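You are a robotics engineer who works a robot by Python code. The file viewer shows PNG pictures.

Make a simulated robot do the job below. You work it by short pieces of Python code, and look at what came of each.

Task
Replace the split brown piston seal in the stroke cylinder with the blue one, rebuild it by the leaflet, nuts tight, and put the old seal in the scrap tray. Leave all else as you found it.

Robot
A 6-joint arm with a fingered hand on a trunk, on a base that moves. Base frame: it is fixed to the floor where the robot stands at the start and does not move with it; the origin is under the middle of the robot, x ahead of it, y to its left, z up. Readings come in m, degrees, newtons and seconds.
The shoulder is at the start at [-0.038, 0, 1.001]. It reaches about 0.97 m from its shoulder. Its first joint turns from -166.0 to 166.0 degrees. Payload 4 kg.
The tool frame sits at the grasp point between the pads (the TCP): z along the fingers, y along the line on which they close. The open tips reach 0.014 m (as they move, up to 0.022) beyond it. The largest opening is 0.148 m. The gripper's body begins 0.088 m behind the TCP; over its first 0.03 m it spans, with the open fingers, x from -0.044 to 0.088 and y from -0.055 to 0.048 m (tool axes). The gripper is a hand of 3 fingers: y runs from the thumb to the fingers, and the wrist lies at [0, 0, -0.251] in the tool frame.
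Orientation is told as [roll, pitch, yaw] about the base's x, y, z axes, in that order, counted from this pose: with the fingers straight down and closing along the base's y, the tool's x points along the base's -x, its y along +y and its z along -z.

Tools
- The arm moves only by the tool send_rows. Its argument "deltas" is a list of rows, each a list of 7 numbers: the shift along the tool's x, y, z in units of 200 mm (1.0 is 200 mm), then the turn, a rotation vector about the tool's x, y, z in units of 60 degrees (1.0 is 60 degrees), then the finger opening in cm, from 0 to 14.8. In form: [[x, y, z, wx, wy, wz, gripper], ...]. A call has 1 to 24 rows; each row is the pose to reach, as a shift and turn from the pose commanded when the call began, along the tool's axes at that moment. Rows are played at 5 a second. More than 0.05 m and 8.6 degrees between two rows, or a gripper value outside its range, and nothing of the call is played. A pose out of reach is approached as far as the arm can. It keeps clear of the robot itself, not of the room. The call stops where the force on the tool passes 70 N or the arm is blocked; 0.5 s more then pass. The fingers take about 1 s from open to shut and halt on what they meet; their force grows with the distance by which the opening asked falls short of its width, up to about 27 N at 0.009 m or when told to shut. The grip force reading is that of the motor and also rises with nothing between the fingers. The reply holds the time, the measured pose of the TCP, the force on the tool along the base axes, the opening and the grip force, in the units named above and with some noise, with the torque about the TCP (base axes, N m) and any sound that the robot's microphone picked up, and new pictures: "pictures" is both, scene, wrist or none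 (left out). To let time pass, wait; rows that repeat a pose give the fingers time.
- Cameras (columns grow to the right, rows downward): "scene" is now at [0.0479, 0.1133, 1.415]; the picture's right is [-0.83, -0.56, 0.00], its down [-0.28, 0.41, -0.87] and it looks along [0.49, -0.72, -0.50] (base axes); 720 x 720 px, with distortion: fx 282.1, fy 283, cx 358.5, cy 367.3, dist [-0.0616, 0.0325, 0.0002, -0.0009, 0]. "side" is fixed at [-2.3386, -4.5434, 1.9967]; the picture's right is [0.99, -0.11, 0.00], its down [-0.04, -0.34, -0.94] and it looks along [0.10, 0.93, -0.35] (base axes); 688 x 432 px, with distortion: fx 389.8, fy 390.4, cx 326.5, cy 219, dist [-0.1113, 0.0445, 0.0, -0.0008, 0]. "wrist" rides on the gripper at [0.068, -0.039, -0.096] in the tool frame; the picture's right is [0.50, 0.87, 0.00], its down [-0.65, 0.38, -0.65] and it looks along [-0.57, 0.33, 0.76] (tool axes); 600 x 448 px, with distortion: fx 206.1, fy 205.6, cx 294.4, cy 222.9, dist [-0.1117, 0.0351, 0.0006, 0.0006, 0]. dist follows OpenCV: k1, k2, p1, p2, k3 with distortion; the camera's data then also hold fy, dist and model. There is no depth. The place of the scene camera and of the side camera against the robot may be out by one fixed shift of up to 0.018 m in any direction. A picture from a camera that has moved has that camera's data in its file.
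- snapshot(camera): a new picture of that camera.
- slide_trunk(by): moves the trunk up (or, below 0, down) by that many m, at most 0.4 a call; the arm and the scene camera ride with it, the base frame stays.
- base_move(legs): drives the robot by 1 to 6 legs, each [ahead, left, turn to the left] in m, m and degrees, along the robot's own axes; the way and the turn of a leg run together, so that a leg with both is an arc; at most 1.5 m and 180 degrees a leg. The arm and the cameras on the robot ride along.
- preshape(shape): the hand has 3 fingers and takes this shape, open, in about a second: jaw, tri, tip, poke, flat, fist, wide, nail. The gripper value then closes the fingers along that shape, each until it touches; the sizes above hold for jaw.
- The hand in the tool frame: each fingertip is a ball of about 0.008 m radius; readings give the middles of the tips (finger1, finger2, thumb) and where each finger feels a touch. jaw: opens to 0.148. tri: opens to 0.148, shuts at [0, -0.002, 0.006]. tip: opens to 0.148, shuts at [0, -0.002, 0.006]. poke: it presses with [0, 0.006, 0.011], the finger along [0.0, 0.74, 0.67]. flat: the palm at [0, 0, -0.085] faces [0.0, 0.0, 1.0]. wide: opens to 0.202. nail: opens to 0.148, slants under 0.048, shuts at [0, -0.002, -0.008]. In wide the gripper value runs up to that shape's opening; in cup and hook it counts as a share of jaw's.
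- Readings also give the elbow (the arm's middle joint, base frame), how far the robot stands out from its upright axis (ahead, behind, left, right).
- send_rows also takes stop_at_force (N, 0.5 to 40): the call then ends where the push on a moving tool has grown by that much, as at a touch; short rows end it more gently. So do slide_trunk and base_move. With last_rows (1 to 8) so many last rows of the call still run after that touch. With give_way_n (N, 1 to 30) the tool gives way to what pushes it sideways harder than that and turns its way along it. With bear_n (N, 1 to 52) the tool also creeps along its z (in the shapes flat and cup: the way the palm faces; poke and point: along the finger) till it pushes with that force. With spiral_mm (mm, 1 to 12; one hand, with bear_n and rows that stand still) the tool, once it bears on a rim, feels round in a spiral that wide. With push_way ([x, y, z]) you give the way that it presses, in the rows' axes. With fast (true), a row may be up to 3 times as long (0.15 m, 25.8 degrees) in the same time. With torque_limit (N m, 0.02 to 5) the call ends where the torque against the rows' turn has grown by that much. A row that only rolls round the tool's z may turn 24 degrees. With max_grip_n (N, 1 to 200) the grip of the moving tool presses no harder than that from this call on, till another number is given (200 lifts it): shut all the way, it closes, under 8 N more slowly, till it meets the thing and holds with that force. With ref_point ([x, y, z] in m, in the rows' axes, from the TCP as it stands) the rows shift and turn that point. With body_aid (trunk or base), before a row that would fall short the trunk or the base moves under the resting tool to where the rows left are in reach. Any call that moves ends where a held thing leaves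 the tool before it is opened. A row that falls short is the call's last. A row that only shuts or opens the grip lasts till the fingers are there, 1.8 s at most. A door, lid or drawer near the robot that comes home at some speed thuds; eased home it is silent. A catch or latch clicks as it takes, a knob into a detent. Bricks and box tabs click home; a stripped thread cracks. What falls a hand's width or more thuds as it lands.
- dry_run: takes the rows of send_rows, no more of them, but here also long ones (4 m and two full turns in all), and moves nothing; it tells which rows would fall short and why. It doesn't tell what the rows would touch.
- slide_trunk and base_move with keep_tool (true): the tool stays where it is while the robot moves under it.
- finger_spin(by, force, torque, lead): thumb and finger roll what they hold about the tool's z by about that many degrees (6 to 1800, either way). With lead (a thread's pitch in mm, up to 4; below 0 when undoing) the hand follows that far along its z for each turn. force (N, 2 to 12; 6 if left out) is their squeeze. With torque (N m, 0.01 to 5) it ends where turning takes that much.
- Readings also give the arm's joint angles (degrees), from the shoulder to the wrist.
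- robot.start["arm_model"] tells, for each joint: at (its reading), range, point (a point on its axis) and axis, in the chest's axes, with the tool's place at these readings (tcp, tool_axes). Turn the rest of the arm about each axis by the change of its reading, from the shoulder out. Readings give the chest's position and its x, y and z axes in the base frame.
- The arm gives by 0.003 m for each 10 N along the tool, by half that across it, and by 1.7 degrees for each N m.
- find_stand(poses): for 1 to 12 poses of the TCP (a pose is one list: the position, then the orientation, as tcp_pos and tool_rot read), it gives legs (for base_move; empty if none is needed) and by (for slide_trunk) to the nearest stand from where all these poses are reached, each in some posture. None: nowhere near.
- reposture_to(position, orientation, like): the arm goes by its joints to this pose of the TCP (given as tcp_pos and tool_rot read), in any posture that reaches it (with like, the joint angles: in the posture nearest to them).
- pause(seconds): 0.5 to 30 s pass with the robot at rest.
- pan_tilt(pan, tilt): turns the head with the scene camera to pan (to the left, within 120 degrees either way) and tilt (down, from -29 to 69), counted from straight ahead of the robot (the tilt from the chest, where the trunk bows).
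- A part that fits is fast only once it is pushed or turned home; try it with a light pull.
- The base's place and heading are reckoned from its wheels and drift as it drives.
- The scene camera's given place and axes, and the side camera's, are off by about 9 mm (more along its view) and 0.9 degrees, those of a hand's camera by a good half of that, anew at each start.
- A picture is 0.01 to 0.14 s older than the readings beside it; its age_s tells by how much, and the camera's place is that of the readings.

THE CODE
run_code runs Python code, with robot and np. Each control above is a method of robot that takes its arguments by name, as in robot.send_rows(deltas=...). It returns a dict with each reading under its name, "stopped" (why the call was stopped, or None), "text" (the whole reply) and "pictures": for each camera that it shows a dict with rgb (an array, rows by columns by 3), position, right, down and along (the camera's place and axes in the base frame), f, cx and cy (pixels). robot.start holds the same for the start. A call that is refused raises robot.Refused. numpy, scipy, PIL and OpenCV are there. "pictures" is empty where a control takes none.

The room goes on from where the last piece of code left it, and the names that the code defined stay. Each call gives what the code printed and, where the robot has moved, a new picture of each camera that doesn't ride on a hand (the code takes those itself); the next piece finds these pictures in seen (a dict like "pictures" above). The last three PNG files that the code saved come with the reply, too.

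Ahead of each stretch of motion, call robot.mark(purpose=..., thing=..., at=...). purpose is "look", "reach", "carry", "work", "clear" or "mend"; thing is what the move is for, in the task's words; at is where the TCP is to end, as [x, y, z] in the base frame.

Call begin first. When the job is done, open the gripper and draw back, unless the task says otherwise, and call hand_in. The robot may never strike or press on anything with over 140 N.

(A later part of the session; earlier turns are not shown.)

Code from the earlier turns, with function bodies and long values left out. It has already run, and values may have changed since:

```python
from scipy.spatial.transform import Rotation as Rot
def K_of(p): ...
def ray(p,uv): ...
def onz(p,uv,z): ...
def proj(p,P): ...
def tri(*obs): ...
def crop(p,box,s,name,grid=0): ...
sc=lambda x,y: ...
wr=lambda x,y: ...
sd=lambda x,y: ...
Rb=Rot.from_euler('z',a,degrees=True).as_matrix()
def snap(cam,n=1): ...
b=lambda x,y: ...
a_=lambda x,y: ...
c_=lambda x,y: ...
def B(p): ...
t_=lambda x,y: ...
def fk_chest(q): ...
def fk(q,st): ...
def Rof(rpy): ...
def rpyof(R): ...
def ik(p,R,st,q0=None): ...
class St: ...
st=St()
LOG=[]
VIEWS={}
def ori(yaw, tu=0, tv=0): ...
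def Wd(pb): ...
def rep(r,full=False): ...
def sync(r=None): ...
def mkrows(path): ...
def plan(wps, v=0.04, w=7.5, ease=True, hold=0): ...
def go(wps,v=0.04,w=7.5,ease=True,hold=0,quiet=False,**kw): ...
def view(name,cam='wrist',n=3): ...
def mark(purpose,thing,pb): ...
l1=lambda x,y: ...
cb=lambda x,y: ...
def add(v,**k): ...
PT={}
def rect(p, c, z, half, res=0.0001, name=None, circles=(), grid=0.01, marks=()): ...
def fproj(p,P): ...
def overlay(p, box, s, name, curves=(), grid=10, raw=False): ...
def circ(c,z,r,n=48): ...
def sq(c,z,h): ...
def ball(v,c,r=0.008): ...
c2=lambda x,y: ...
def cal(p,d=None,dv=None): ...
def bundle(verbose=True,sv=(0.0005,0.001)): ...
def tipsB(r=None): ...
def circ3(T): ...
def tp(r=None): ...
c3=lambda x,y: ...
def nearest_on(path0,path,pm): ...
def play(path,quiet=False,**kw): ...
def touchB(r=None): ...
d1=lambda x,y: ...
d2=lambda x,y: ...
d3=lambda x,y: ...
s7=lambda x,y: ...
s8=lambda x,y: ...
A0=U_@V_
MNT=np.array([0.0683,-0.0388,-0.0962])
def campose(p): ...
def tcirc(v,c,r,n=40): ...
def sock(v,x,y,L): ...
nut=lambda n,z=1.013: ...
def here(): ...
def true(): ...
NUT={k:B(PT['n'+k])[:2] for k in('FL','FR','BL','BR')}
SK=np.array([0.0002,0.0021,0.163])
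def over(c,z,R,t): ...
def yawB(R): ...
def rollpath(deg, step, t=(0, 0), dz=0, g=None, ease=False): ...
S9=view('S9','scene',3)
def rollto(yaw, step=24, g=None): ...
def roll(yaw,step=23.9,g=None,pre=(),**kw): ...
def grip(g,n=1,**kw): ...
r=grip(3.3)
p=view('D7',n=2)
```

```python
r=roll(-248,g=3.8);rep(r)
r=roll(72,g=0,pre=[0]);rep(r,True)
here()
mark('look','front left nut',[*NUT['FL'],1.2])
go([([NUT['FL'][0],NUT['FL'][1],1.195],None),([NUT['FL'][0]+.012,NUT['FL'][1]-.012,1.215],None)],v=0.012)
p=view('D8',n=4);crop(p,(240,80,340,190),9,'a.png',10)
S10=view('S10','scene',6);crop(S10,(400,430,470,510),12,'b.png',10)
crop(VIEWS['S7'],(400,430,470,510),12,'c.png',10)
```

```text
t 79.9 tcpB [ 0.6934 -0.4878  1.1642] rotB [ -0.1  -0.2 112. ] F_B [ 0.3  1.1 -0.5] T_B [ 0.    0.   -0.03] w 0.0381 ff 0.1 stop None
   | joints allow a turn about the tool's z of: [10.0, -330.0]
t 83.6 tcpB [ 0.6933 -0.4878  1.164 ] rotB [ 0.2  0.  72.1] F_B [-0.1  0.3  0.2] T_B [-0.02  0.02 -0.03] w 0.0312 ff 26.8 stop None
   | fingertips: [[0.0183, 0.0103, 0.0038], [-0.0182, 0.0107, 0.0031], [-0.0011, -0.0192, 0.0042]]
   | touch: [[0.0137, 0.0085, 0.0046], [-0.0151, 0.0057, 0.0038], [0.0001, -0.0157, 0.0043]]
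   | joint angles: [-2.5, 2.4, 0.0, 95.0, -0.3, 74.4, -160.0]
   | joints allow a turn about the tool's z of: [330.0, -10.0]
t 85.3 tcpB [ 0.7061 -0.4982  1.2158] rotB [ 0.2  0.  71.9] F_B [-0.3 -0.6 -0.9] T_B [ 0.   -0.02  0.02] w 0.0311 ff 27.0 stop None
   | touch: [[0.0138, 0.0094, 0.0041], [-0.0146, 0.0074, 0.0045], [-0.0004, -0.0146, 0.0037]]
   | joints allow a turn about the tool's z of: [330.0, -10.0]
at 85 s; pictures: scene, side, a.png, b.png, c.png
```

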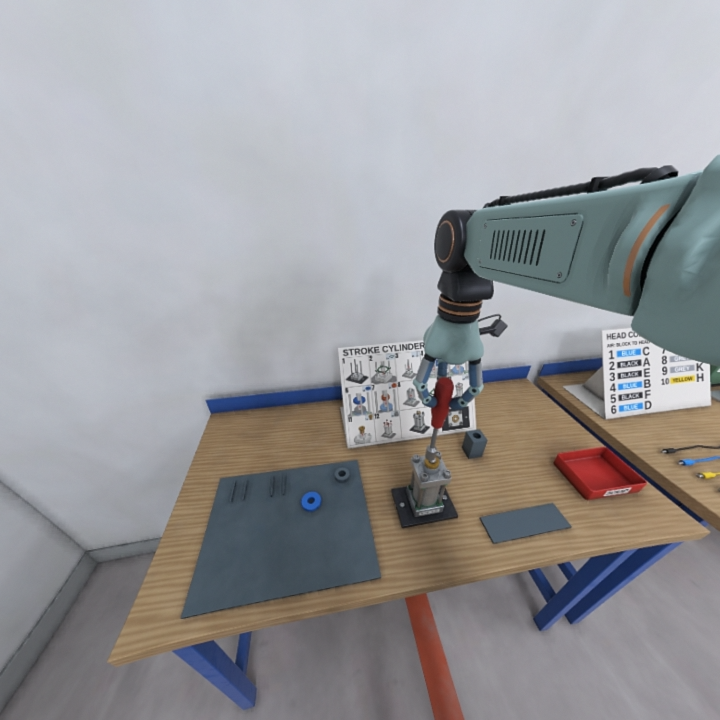

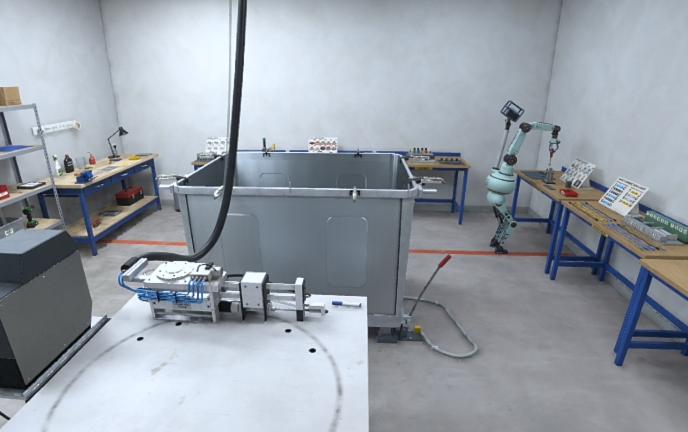

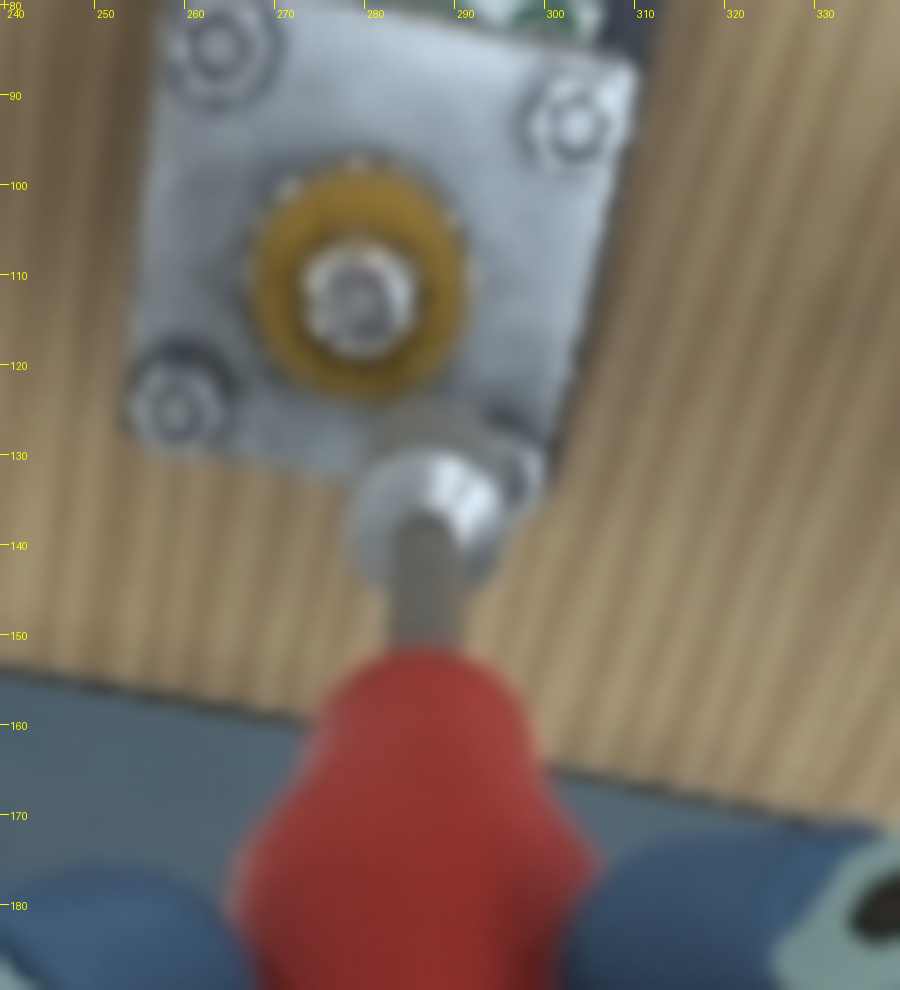

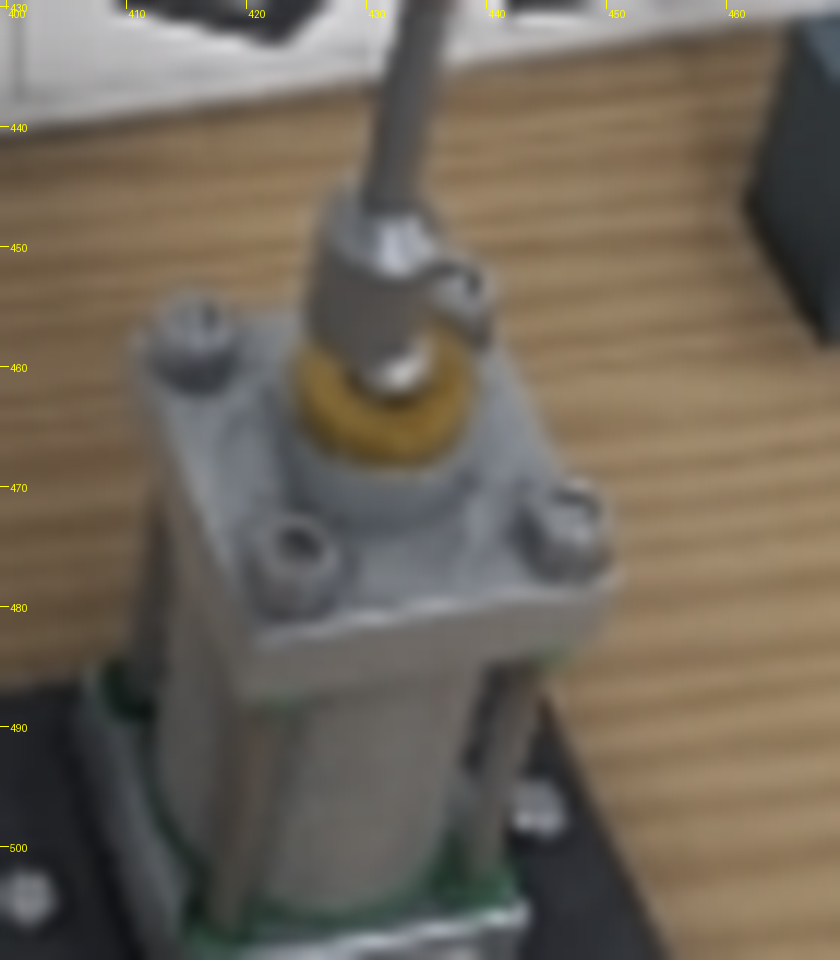

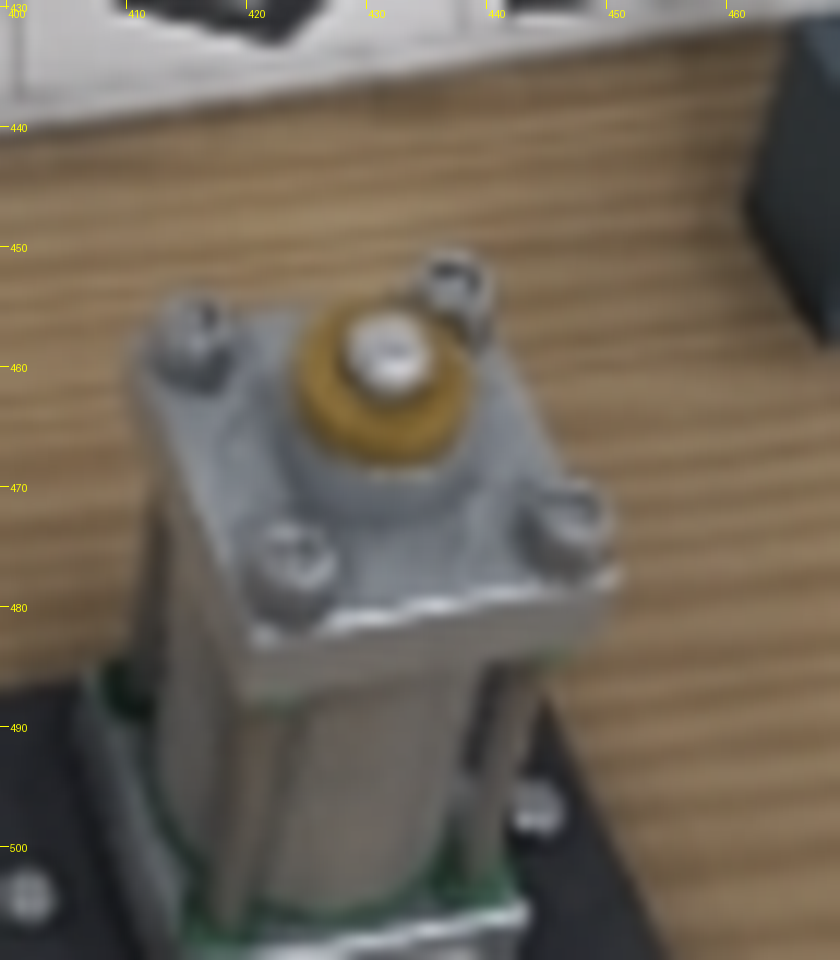

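```python
SK=np.array([0.0003,-0.001,0.162])
def yawpath(wps,w=8.2,v=0.03):
    # wps: (posB, unwrapped yaw[, grip]); keeps the turn's sense
    out=[];y0=st.yaw;p0=Rb.T@st.p;g0=st.g
    for x in wps:
        k=int(abs(x[1]-y0)//150)+1;g=x[2] if len(x)>2 else g0
        for j in range(1,k+1): out.append((p0+(np.array(x[0])-p0)*j/k,ori(y0+(x[1]-y0)*j/k),g0+(g-g0)*j/k))
        y0=x[1];p0=np.array(x[0],float);g0=g
    return plan(out,v=v,w=w)
def goy(wps,w=8.2,v=0.03,quiet=True,hold=0,**kw):
    path=yawpath(wps,w,v);r=play(path+[path[-1]]*hold,quiet=quiet,**kw);st.yaw=wps[-1][1];return r
def seat(k,yaw,ztop=1.177):
    R=ori(yaw);here()
    r=go([(over(NUT[k],ztop+0.005,R,SK),R),(over(NUT[k],1.165,R,SK),R)],v=0.004,ease=False,stop_at_force=3,quiet=True);rep(r);return r
here();mark('work','back right nut',[*NUT['BR'],1.166])
R=ori(-70)
goy([([0.735,-0.527,1.212],-15),(over(NUT['BR'],1.186,R,SK),-70)]);true()
seat('BR',-70)
r=play(rollpath(72,6,SK),bear_n=4,quiet=True);rep(r);st.yaw=2
r=play(rollpath(68,7,SK),bear_n=4,quiet=True);rep(r);st.yaw=70;true()
p=view('D9',n=2);crop(p,(240,80,340,190),7,'a.png',10)
S10=view('S11','scene',3);crop(S10,(400,410,470,490),10,'b.png',10)
```

```text
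cam-pose [ 0.7496 -0.5412  1.1862] [  0.05  -0.02 -69.95]
t 91.2 tcpB [ 0.7485 -0.5401  1.1727] rotB [  0.   0. -70.] F_B [-0.6  0.2  1.1] T_B [0.02 0.04 0.  ] w 0.0312 ff 27.4 stop stopped in row 6: the force on the tool changed by as much as was asked; the commanded pose now lies on the row's line, as far along as the tool got
   | touch: [[0.0134, 0.0092, 0.0038], [-0.0138, 0.0074, 0.0043], [0.0016, -0.0147, 0.0033]]
   | joints allow a turn about the tool's z of: [190.0, -140.0]
   | stopped in row 6: the force on the tool changed by as much as was asked; the commanded pose now lies on the row's line, as far along as the tool got
t 94.0 tcpB [ 0.7461 -0.5381  1.1709] rotB [-0.2 -0.1  1.8] F_B [-0.4  0.3  3.6] T_B [-0.01 -0.04 -0.05] w 0.0308 ff 26.8 stop None
   | touch: [[0.0127, 0.0089, 0.004], [-0.0139, 0.0079, 0.0035], [0.001, -0.0153, 0.0041]]
   | joints allow a turn about the tool's z of: [260.0, -70.0]
t 96.5 tcpB [ 0.7455 -0.5389  1.1633] rotB [-0.2  0.2 70. ] F_B [ 0.5 -0.7 -0.1] T_B [-0.03  0.    0.01] w 0.0313 ff 27.5 stop None
   | touch: [[0.0147, 0.009, 0.0043], [-0.0136, 0.0081, 0.0039], [0.0014, -0.015, 0.0047]]
   | joints allow a turn about the tool's z of: [330.0, 0.0]
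   cam-pose [ 0.7473 -0.5384  1.1634] [-0.06  0.24 70.1 ]
at 97 s; pictures: scene, side, a.png, b.png
```

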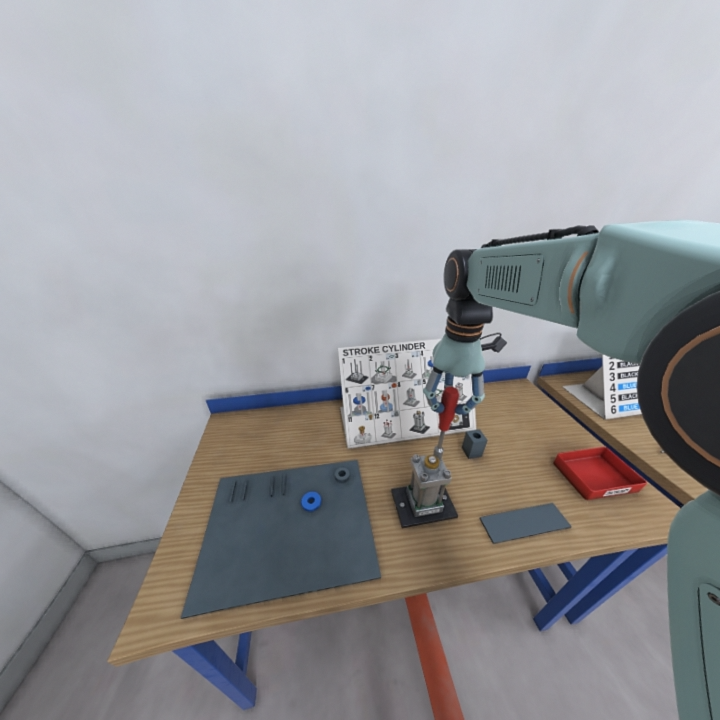

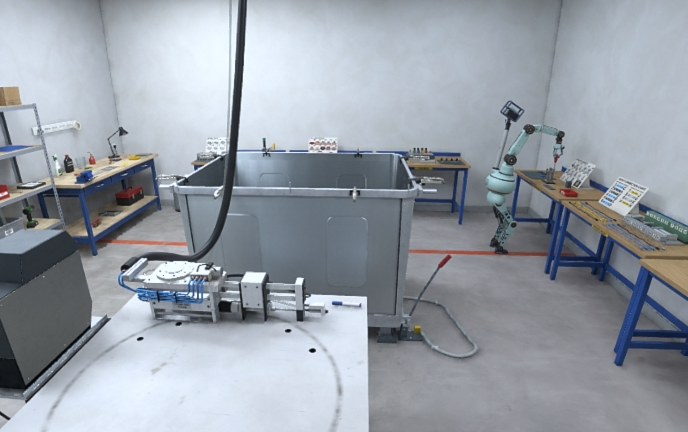

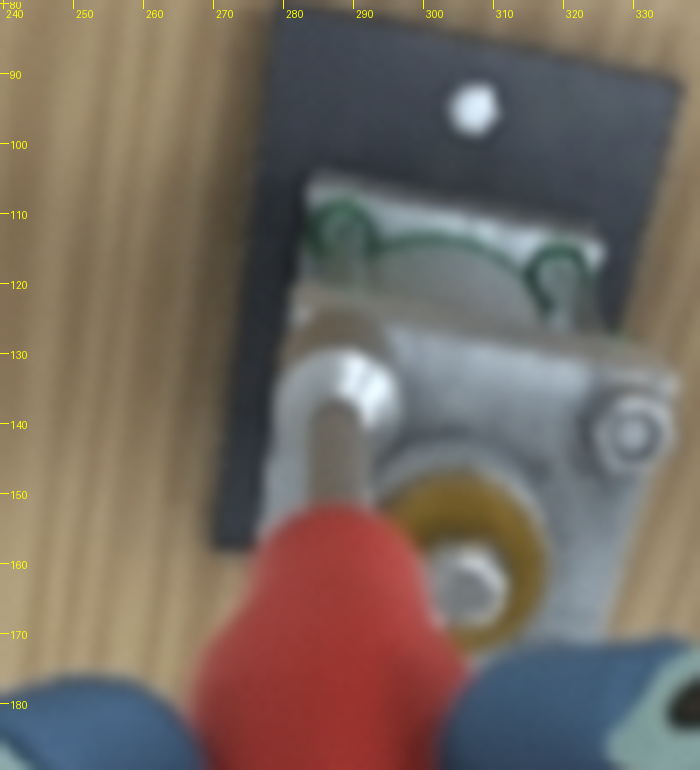

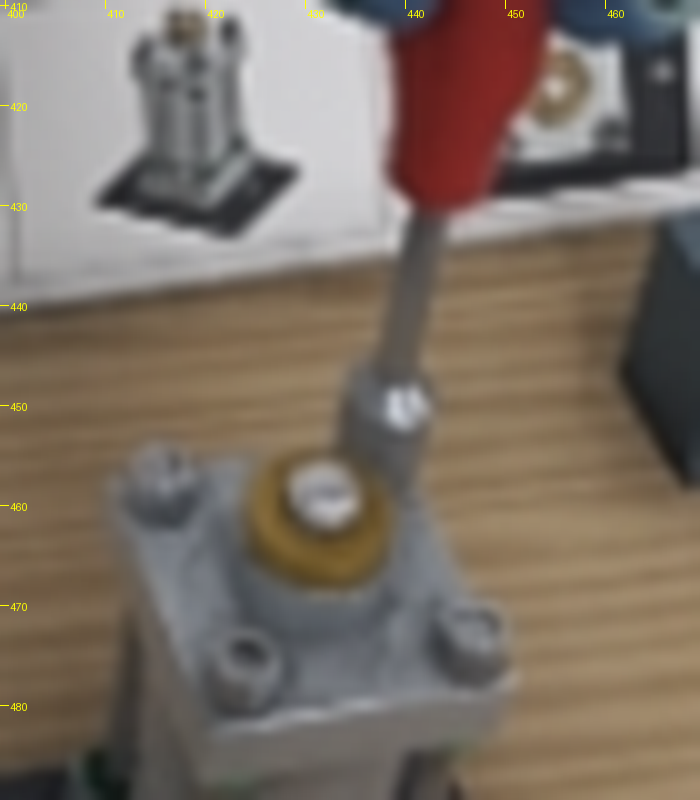

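```python
def undo_stroke(lo=-248,hi=72):
    r=roll(lo,g=3.8,pre=[3.6]);r=roll(hi,g=0,pre=[0]);rep(r);return r
here();go([([*NUT['BR'],1.1645],ori(70))],quiet=True);true()
for i in range(4):
    r=undo_stroke(-246,70)
    if r['stopped']: break
P,R=true();SK[:2]=(R.T@(Wd([*NUT['BR'],0])-P))[:2];print(SK)
p=view('D10',n=2);crop(p,(240,80,340,190),7,'a.png',10)
```

```text
cam-pose [ 0.7483 -0.5412  1.1635] [-0.09 -0.3  69.93]
t 104.7 tcpB [ 0.7468 -0.5406  1.1631] rotB [ 0.1 -0.1 69.9] F_B [-0.1 -0.4 -0.4] T_B [-0.07  0.04 -0.01] w 0.0283 ff 19.1 stop None
   | touch: [[0.0149, 0.0076, 0.0056], [-0.0129, 0.0085, 0.0045], [0.0021, -0.0144, 0.005]]
   | joints allow a turn about the tool's z of: [330.0, 0.0]
t 112.5 tcpB [ 0.746  -0.5396  1.1641] rotB [ 0.  -0.3 69.8] F_B [0.  0.5 0.6] T_B [-0.02 -0.02 -0.03] w 0.031 ff 27.0 stop None
   | touch: [[0.0156, 0.0061, 0.0051], [-0.0128, 0.0091, 0.0039], [-0.001, -0.0156, 0.0039]]
   | joints allow a turn about the tool's z of: [330.0, 0.0]
t 120.1 tcpB [ 0.746  -0.5396  1.1646] rotB [-0.2 -0.5 69.8] F_B [-0.6 -0.  -0.4] T_B [ 0.   -0.01  0.  ] w 0.027 ff 26.5 stop None
   | touch: [[0.0127, 0.0079, 0.0054], [-0.0128, 0.0082, 0.005], [-0.0002, -0.014, 0.0046]]
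   | joints allow a turn about the tool's z of: [330.0, 0.0]
t 128.2 tcpB [ 0.7459 -0.5395  1.1641] rotB [-0.1 -0.3 69.9] F_B [-0.1 -0.5 -0.3] T_B [-0.02 -0.02 -0.02] w 0.0264 ff 27.3 stop None
   | touch: [[0.0114, 0.0075, 0.0043], [-0.0147, 0.0065, 0.0056], [0.0003, -0.0158, 0.0051]]
   | joints allow a turn about the tool's z of: [330.0, 0.0]
   cam-pose [ 0.749  -0.5412  1.1644] [ 0.05 -0.29 69.99]
[0.0057 0.0001 0.162 ]
at 128 s; pictures: scene, side, a.png
```

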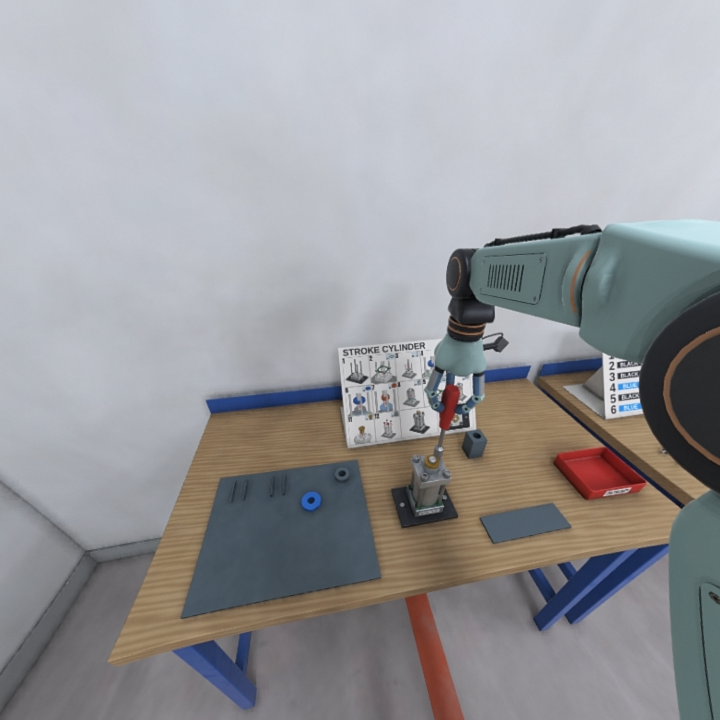

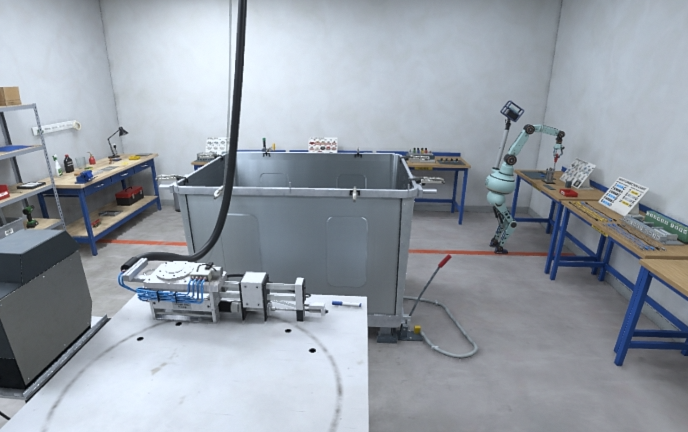

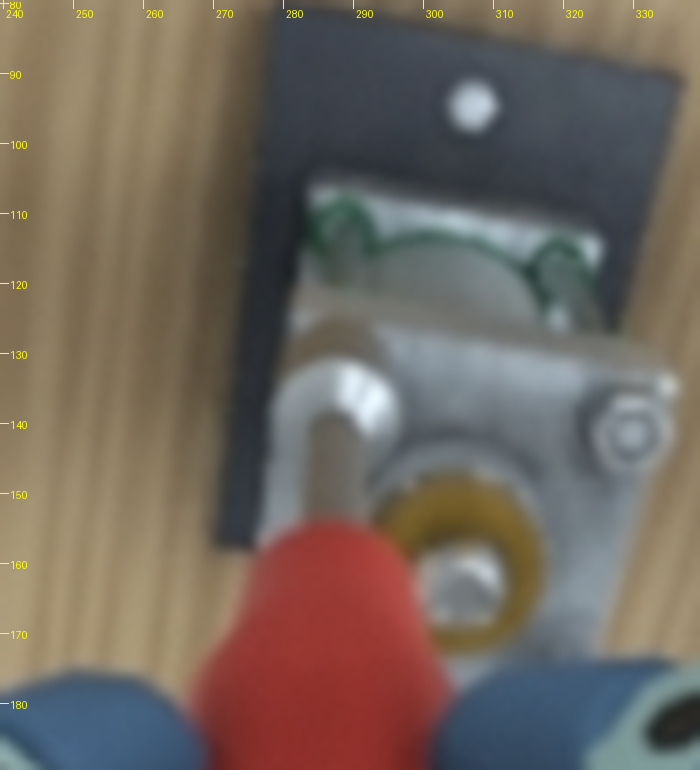

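```python
e7=lambda x,y:(240+x/7-.5,80+y/7-.5)
for v,ob in(('D9',dict(boltR=e7(474,109),plFR=e7(683,86),nFR=e7(633,433),plBL=e7(213,548))),('D10',dict(boltR=e7(472,105),plFR=e7(683,82),nFR=e7(631,432),plBL=e7(216,547)))):
    p=VIEWS[v];print(v,B(p['position']),B(p['tcp']),rpyof(Rb.T@p['Rt']).round(2),[(n,(proj(cal(v),PT[n])-uv).round(1).tolist()) for n,uv in ob.items()])
    q=dict(p);A=p['Rt']@A0;q['position']=p['tcp']+p['Rt']@MNT;q['right'],q['down'],q['along']=A.T
    print('   from reading',[(n,(proj(cal(q),PT[n])-uv).round(1).tolist()) for n,uv in ob.items()])
```

```text
D9 [ 0.7606 -0.6154  1.2599] [ 0.7455 -0.5389  1.1633] [-0.2   0.2  70.02] [('boltR', [-0.4, -0.5]), ('plFR', [0.1, -1.1]), ('nFR', [-0.4, -0.4]), ('plBL', [-0.6, -0.6])]
   from reading [('boltR', [-1.1, -0.3]), ('plFR', [-0.6, -0.9]), ('nFR', [-1.6, -0.2]), ('plBL', [-1.1, -0.4])]
D10 [ 0.762  -0.6191  1.2602] [ 0.7459 -0.5395  1.1641] [-0.1  -0.3  69.92] [('boltR', [1.0, 0.3]), ('plFR', [1.1, -0.4]), ('nFR', [0.9, 0.8]), ('plBL', [0.1, -0.7])]
   from reading [('boltR', [-0.2, -0.9]), ('plFR', [0.1, -1.6]), ('nFR', [-0.8, -0.8]), ('plBL', [-0.9, -1.4])]
at 128 s; pictures: none, as the robot has not moved
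```

```python
BIAS=Wd([0.0011,-0.0004,0.0008])
def meas():
    p=robot.snapshot(camera='wrist')['pictures']['wrist'];P,R=campose(p)
    P2=np.array(st.r['tcp_pos'])+BIAS;R2=Rof(st.r['tool_rot'])
    return (P+P2)/2,Rot.from_matrix([R,R2]).mean().as_matrix()
def here(k=0.4,kz=None):
    P,R=meas();d=P-st.p;st.p=st.p+d*np.array([k,k,k if kz is None else kz]);st.R=Rot.from_rotvec(k*Rot.from_matrix(R@st.R.T).as_rotvec()).as_matrix()@st.R;return B(st.p)
def true():
    P,R=meas();print('   meas',B(P),rpyof(Rb.T@R).round(2),'cmd',B(st.p));return P,R
def handle_top(p):
    if isinstance(p,str): p=VIEWS[p]
    im=p['rgb'].astype(float);red=im[...,0]-0.5*(im[...,1]+im[...,2])
    col=red[235:300,281:291].mean(1);hi=np.median(col[:12]);lo=col[-8:].mean();th=(hi+lo)/2
    i=np.argmax(col<th);y1=235+i-1+(col[i-1]-th)/(col[i-1]-col[i])
    col=red[140:175,282:292].mean(1);hi=col[-8:].mean();lo=col[:5].mean();th=(hi+lo)/2
    i=np.argmax(col>th);y0=140+i-1+(th-col[i-1])/(col[i]-col[i-1])
    # far rim of the top face (r = 12 mm) -> height above the TCP
    q=cal(p);P,R=campose(p);az=np.array([-0.866,0.5,0])
    zs=np.linspace(-0.06,-0.02,81);ys=[fproj(q,P+R@(az*0.012+[0,0,z]))[0,1] for z in zs]
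    return round(y1,2),round(y0,2),round(float(-np.interp(-y1,-np.array(ys),zs)),4)
for v in('D2','D3','D4','D5','D6','D7','D8','D9','D10'): print(v,handle_top(v),VIEWS[v]['tcp'][2])
```

```text
D2 (np.float64(264.4), np.float64(154.01), 0.032) 1.0296
D3 (np.float64(263.49), np.float64(151.74), 0.0314) 1.1287
D4 (np.float64(263.01), np.float64(152.01), 0.031) 1.1983
D5 (np.float64(263.39), np.float64(152.13), 0.0313) 1.1748
D6 (np.float64(264.45), np.float64(153.1), 0.032) 1.1641
D7 (np.float64(262.48), np.float64(151.29), 0.0307) 1.1642
D8 (np.float64(264.81), np.float64(151.69), 0.0323) 1.2158
D9 (np.float64(265.53), np.float64(152.14), 0.0328) 1.1633
D10 (np.float64(270.94), np.float64(154.16), 0.0363) 1.1641
at 128 s; pictures: none, as the robot has not moved
```

```python
def hmeas(nm):
    p=view(nm,n=3);h=handle_top(p);print('   handle',h,'abs',round(h[2]+st.r['tcp_pos'][2],4));return h[2]+st.r['tcp_pos'][2]
for i in range(2):
    r=undo_stroke(-246,70);hmeas('H%d'%i)
crop(VIEWS['H1'],(240,80,340,290),5,'a.png',10)
S=view('S12','scene',3);crop(S,(400,410,470,490),10,'b.png',10)
```

```text
t 136.5 tcpB [ 0.7466 -0.5413  1.1628] rotB [-0.1 -0.2 69.8] F_B [ 0.   0.9 -0.2] T_B [ 0.02  0.01 -0.01] w 0.027 ff 26.6 stop None
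   | touch: [[0.0127, 0.0096, 0.0046], [-0.0151, 0.0085, 0.005], [0.0008, -0.0142, 0.0047]]
   | joints allow a turn about the tool's z of: [330.0, 0.0]
   handle (np.float64(273.66), np.float64(155.3), 0.038) abs 1.2008
t 144.5 tcpB [ 0.7467 -0.5406  1.1624] rotB [ 0.1 -0.4 70. ] F_B [ 0.7 -1.1  0. ] T_B [ 0.02  0.02 -0.03] w 0.0311 ff 27.5 stop None
   | touch: [[0.0159, 0.0082, 0.0052], [-0.0125, 0.0086, 0.0051], [-0.0008, -0.016, 0.003]]
   | joints allow a turn about the tool's z of: [330.0, 0.0]
   handle (np.float64(272.46), np.float64(154.28), 0.0373) abs 1.1997
at 145 s; pictures: scene, side, a.png, b.png
```

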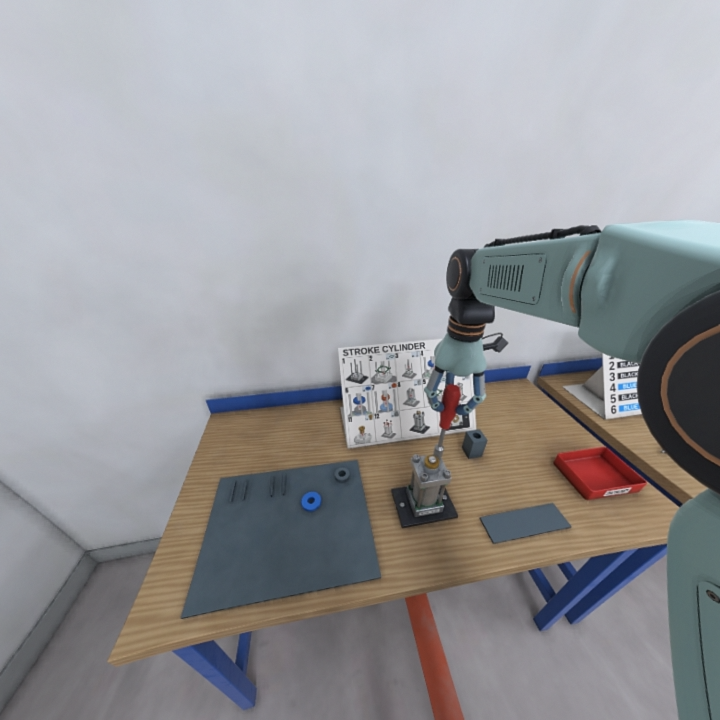

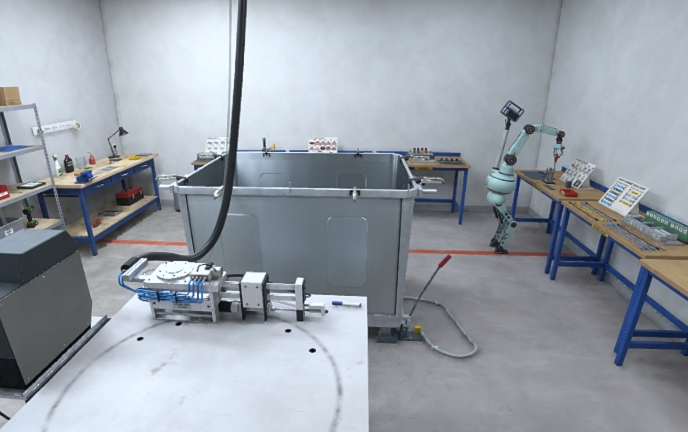

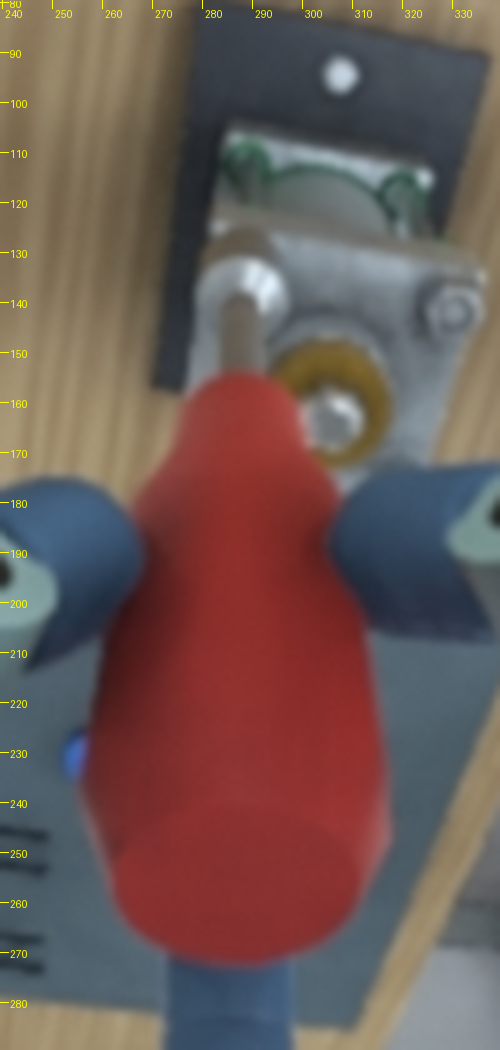

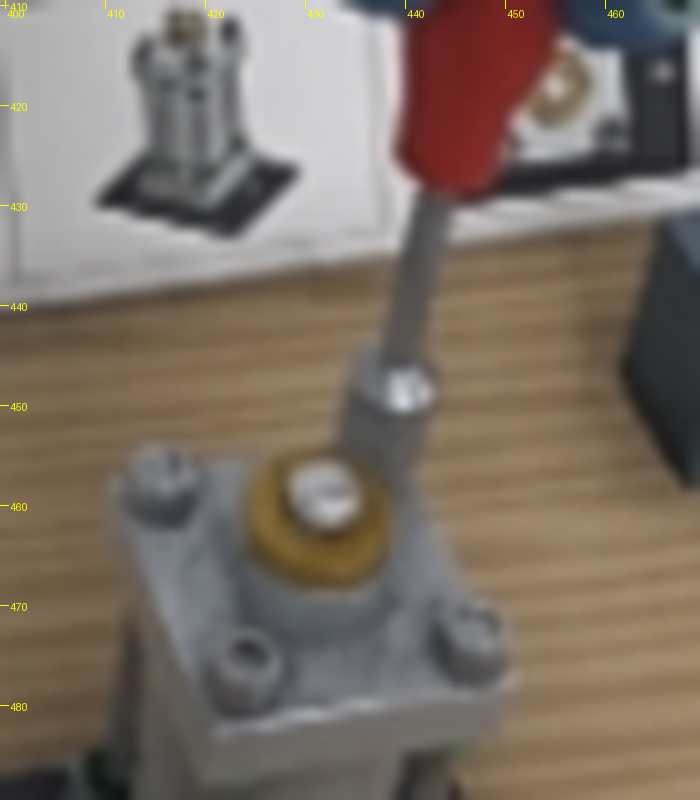

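```python
def setSK(k):
    P,R=meas();SK[:2]=(R.T@(Wd([*NUT[k],1.005])-P))[:2];print('SK',SK)
setSK('BR');here()
mark('work','front right nut',[*NUT['FR'],1.166])
c=B(st.p)
goy([([c[0],c[1],1.19],70),([0.725,-0.541,1.205],20)],v=0.012)
p=view('D11',n=4);crop(p,(220,60,360,200),7,'a.png',10)
S=view('S13','scene',5);crop(S,(400,420,470,500),12,'b.png',10)
```

```text
SK [ 0.0007 -0.0001  0.162 ]
at 147 s; pictures: scene, side, a.png, b.png
```

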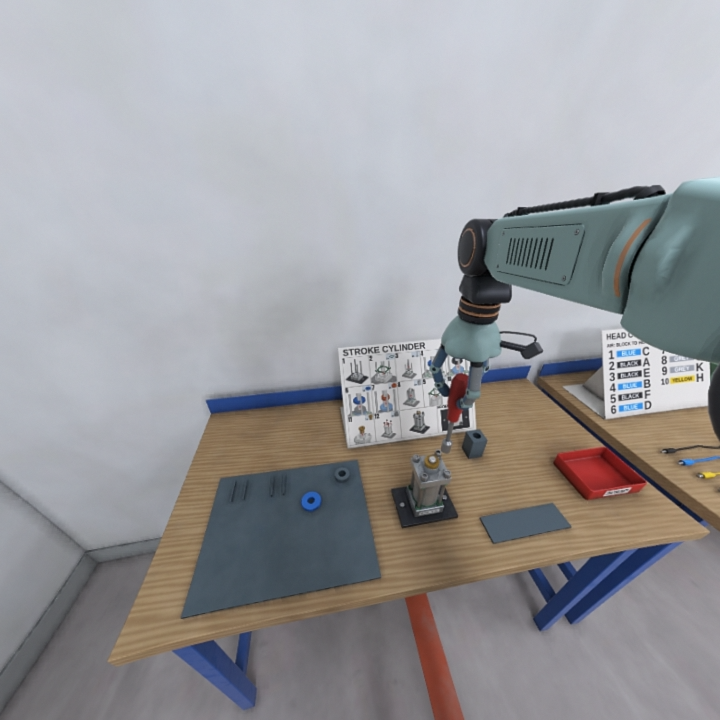

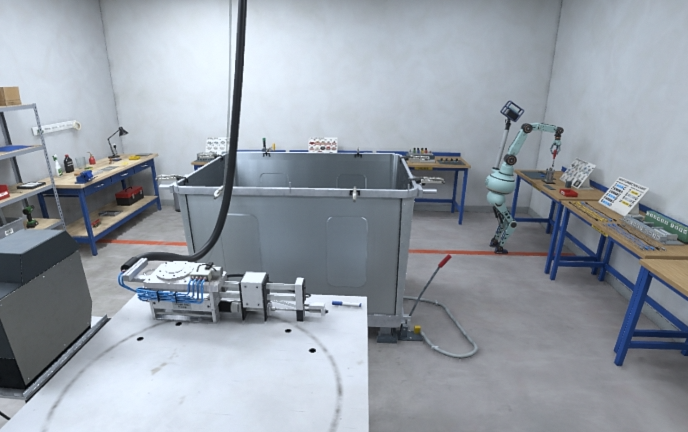

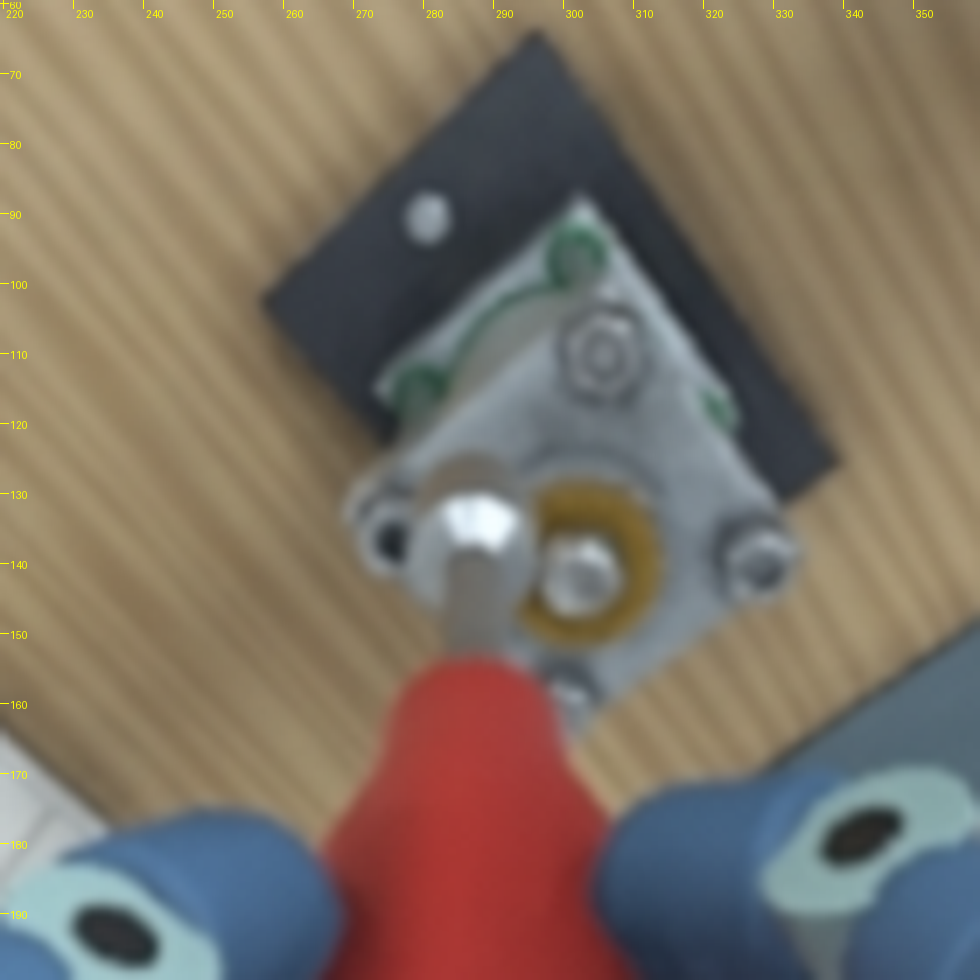

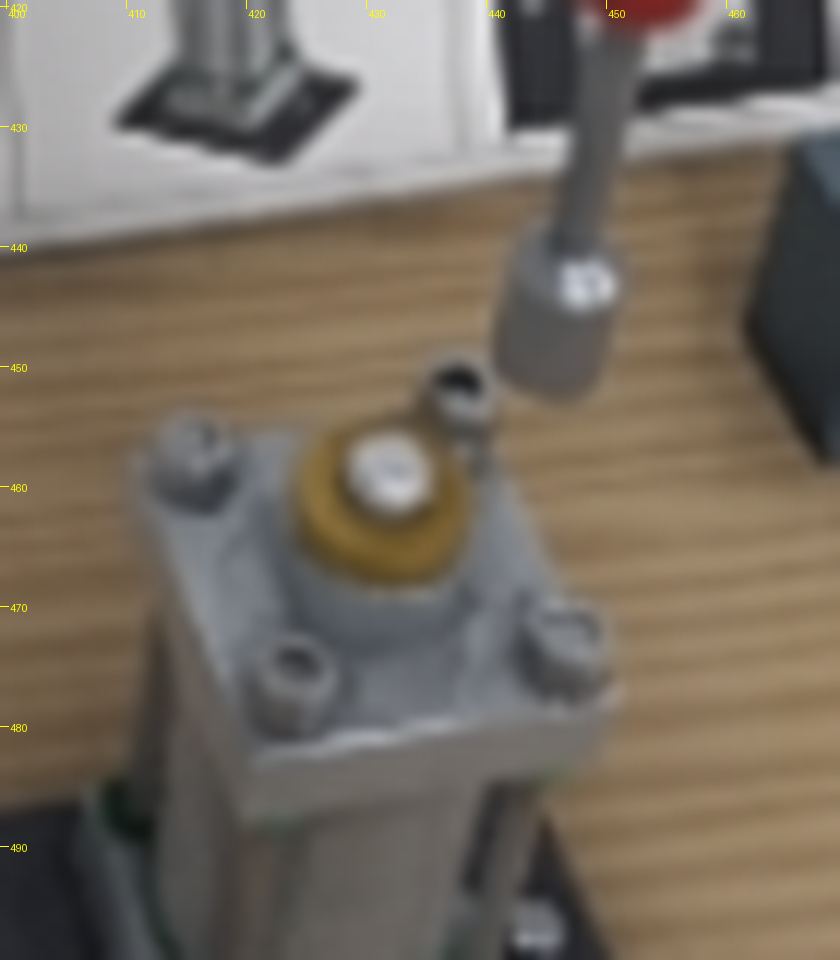

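```python
def curL():
    return 0.162-(handle_top(view('tmp',n=2))[2]-0.0323)
def seat(k,yaw,zt,depth=0.010):
    R=ori(yaw);here()
    r=go([(over(NUT[k],zt+0.004,R,SK),R),(over(NUT[k],zt-depth,R,SK),R)],v=0.004,ease=False,stop_at_force=3,quiet=True);rep(r);return r
def engage(k,via,rise=0.0):
    L=curL();zt=1.0125+rise+L;print('L',L,'zt',zt);here()
    goy(via+[(over(NUT[k],zt+0.010,ori(-70),SK),-70)])
    seat(k,-70,zt)
    r=play(rollpath(72,6,SK),bear_n=4,quiet=True);rep(r);st.yaw=2
    r=play(rollpath(68,7,SK),bear_n=4,quiet=True);rep(r);st.yaw=70
    d=zt-r['tcp_pos'][2];print('sunk',d);return d
def run_off(k,n):
    here();go([([*NUT[k],1.1655],ori(70),3.8)],quiet=True) if False else None
    grip(3.7);go([([*NUT[k],1.1655],ori(70),3.8)],ease=False,quiet=True)
    for i in range(n):
        r=roll(-246,g=3.8,pre=[3.6] if i else []);r=roll(70,g=0,pre=[0]);print(r['stopped'],r['wrist_force'],r['wrist_torque'],end='');hmeas('tmp')
        if r['stopped']: break
d=engage('FR',[])
if d>0.007: run_off('FR',5)
S=view('S14','scene',3);crop(S,(400,420,470,500),10,'b.png',10)
```

```text
L 0.1572 zt 1.1697
t 151.2 tcpB [ 0.6946 -0.5408  1.1678] rotB [  0.   -0.2 -70.3] F_B [ 0.4 -0.   0.6] T_B [0.04 0.03 0.  ] w 0.0311 ff 26.9 stop stopped in row 5: the force on the tool changed by as much as was asked; the commanded pose now lies on the row's line, as far along as the tool got
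   | touch: [[0.016, 0.0074, 0.0031], [-0.013, 0.0092, 0.0049], [-0.0015, -0.0164, 0.0042]]
   | joints allow a turn about the tool's z of: [190.0, -140.0]
   | stopped in row 5: the force on the tool changed by as much as was asked; the commanded pose now lies on the row's line, as far along as the tool got
t 154.1 tcpB [ 0.6946 -0.5396  1.1648] rotB [ 0.3 -0.3  1.4] F_B [ 1.  -0.4 -0.4] T_B [-0.03 -0.06 -0.14] w 0.0317 ff 26.7 stop None
   | touch: [[0.014, 0.0089, 0.0037], [-0.0141, 0.0086, 0.0052], [-0.002, -0.0157, 0.0039]]
   | joints allow a turn about the tool's z of: [270.0, -70.0]
t 156.6 tcpB [ 0.6932 -0.5399  1.163 ] rotB [ 0.  -0.1 69.8] F_B [-0.2 -0.6  3.5] T_B [-0.04 -0.02 -0.06] w 0.0318 ff 27.2 stop None
   | touch: [[0.0182, 0.0064, 0.0038], [-0.0093, 0.0101, 0.0034], [-0.0006, -0.0157, 0.0049]]
   | joints allow a turn about the tool's z of: [330.0, 0.0]
sunk 0.006699999999999928
at 157 s; pictures: scene, side, b.png
```

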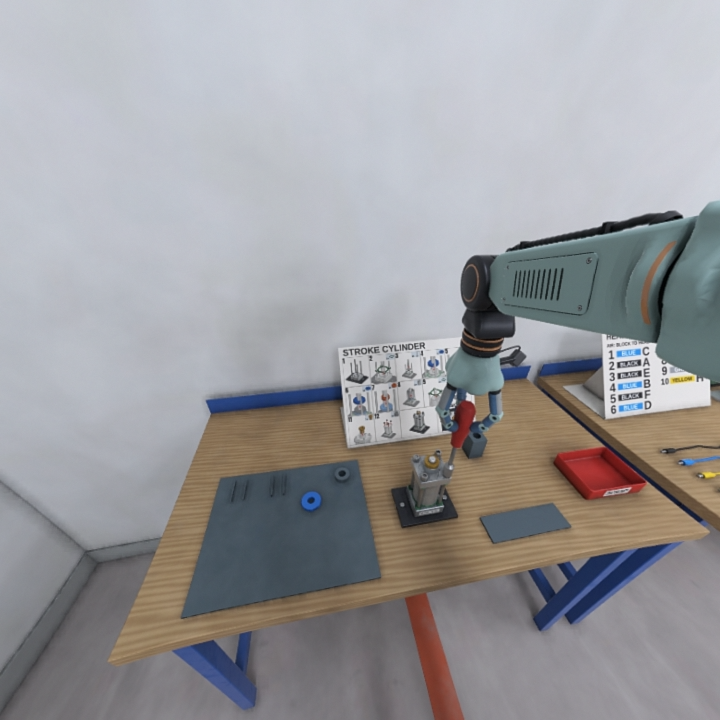

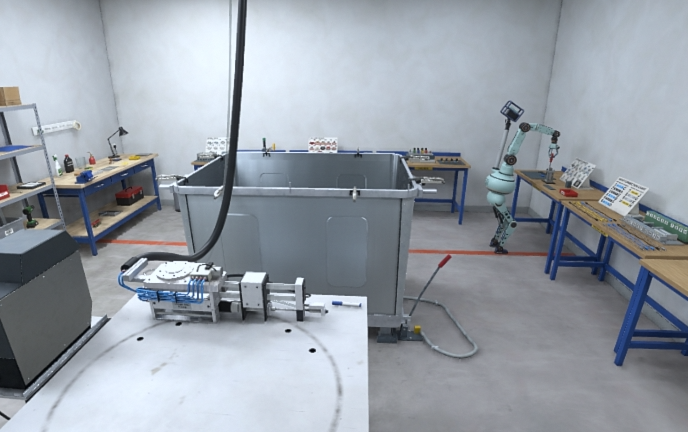

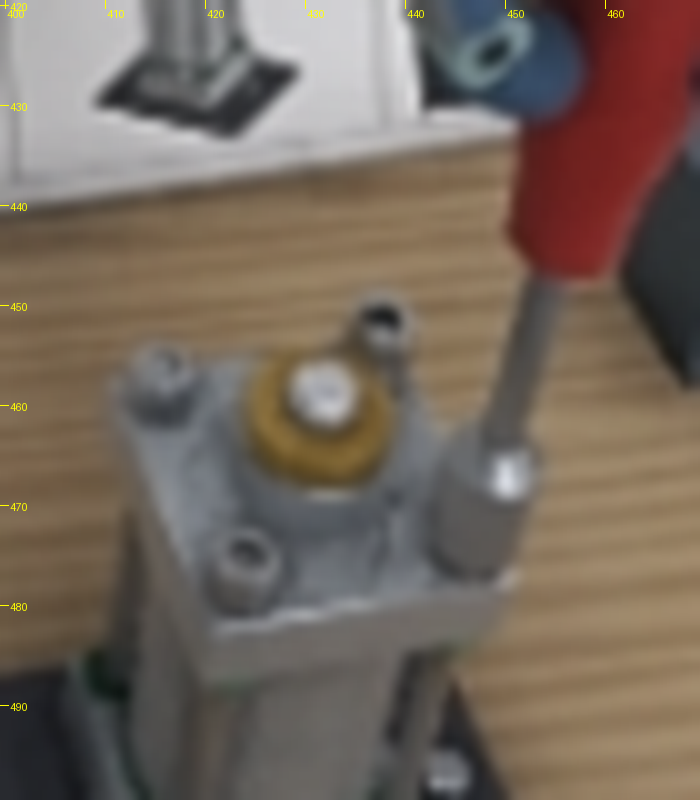

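```python
grip(3.7);here(0.4,1);go([([*NUT['FR'],1.1655],ori(70),3.8)],ease=False,quiet=True);hmeas('tmp')
r=roll(-246,g=3.8);hmeas('tmp')
r=roll(-206,step=10,g=0,pre=[0]);rep(r);print(r['fingertips'])
r=roll(70,g=0);rep(r);hmeas('tmp')
```

```text
handle (np.float64(259.93), np.float64(150.63), 0.0289) abs 1.1929
   handle (np.float64(261.59), np.float64(150.99), 0.0301) abs 1.1946
t 164.5 tcpB [ 0.6924 -0.5403  1.1658] rotB [ -0.1   0.1 153.9] F_B [-0.   0.2 -1.7] T_B [ 0.04 -0.02 -0.06] w 0.0272 ff 27.7 stop None
   | touch: [[0.0123, 0.0086, 0.004], [-0.0126, 0.0077, 0.0046], [0.0001, -0.014, 0.0051]]
   | joints allow a turn about the tool's z of: [60.0, -280.0]
[[0.0169, 0.0096, 0.0045], [-0.0168, 0.0106, 0.0051], [-0.0001, -0.018, 0.0044]]
t 167.5 tcpB [ 0.6945 -0.5405  1.1664] rotB [ 0.1  0.1 70.2] F_B [ 0.7 -0.8 -1. ] T_B [-0.01 -0.02 -0.04] w 0.0271 ff 26.9 stop None
   | touch: [[0.0133, 0.0075, 0.0049], [-0.0134, 0.008, 0.0044], [-0.0001, -0.0141, 0.0046]]
   | joints allow a turn about the tool's z of: [330.0, 0.0]
   handle (np.float64(263.78), np.float64(152.13), 0.0316) abs 1.198
at 167 s; pictures: scene, side
```

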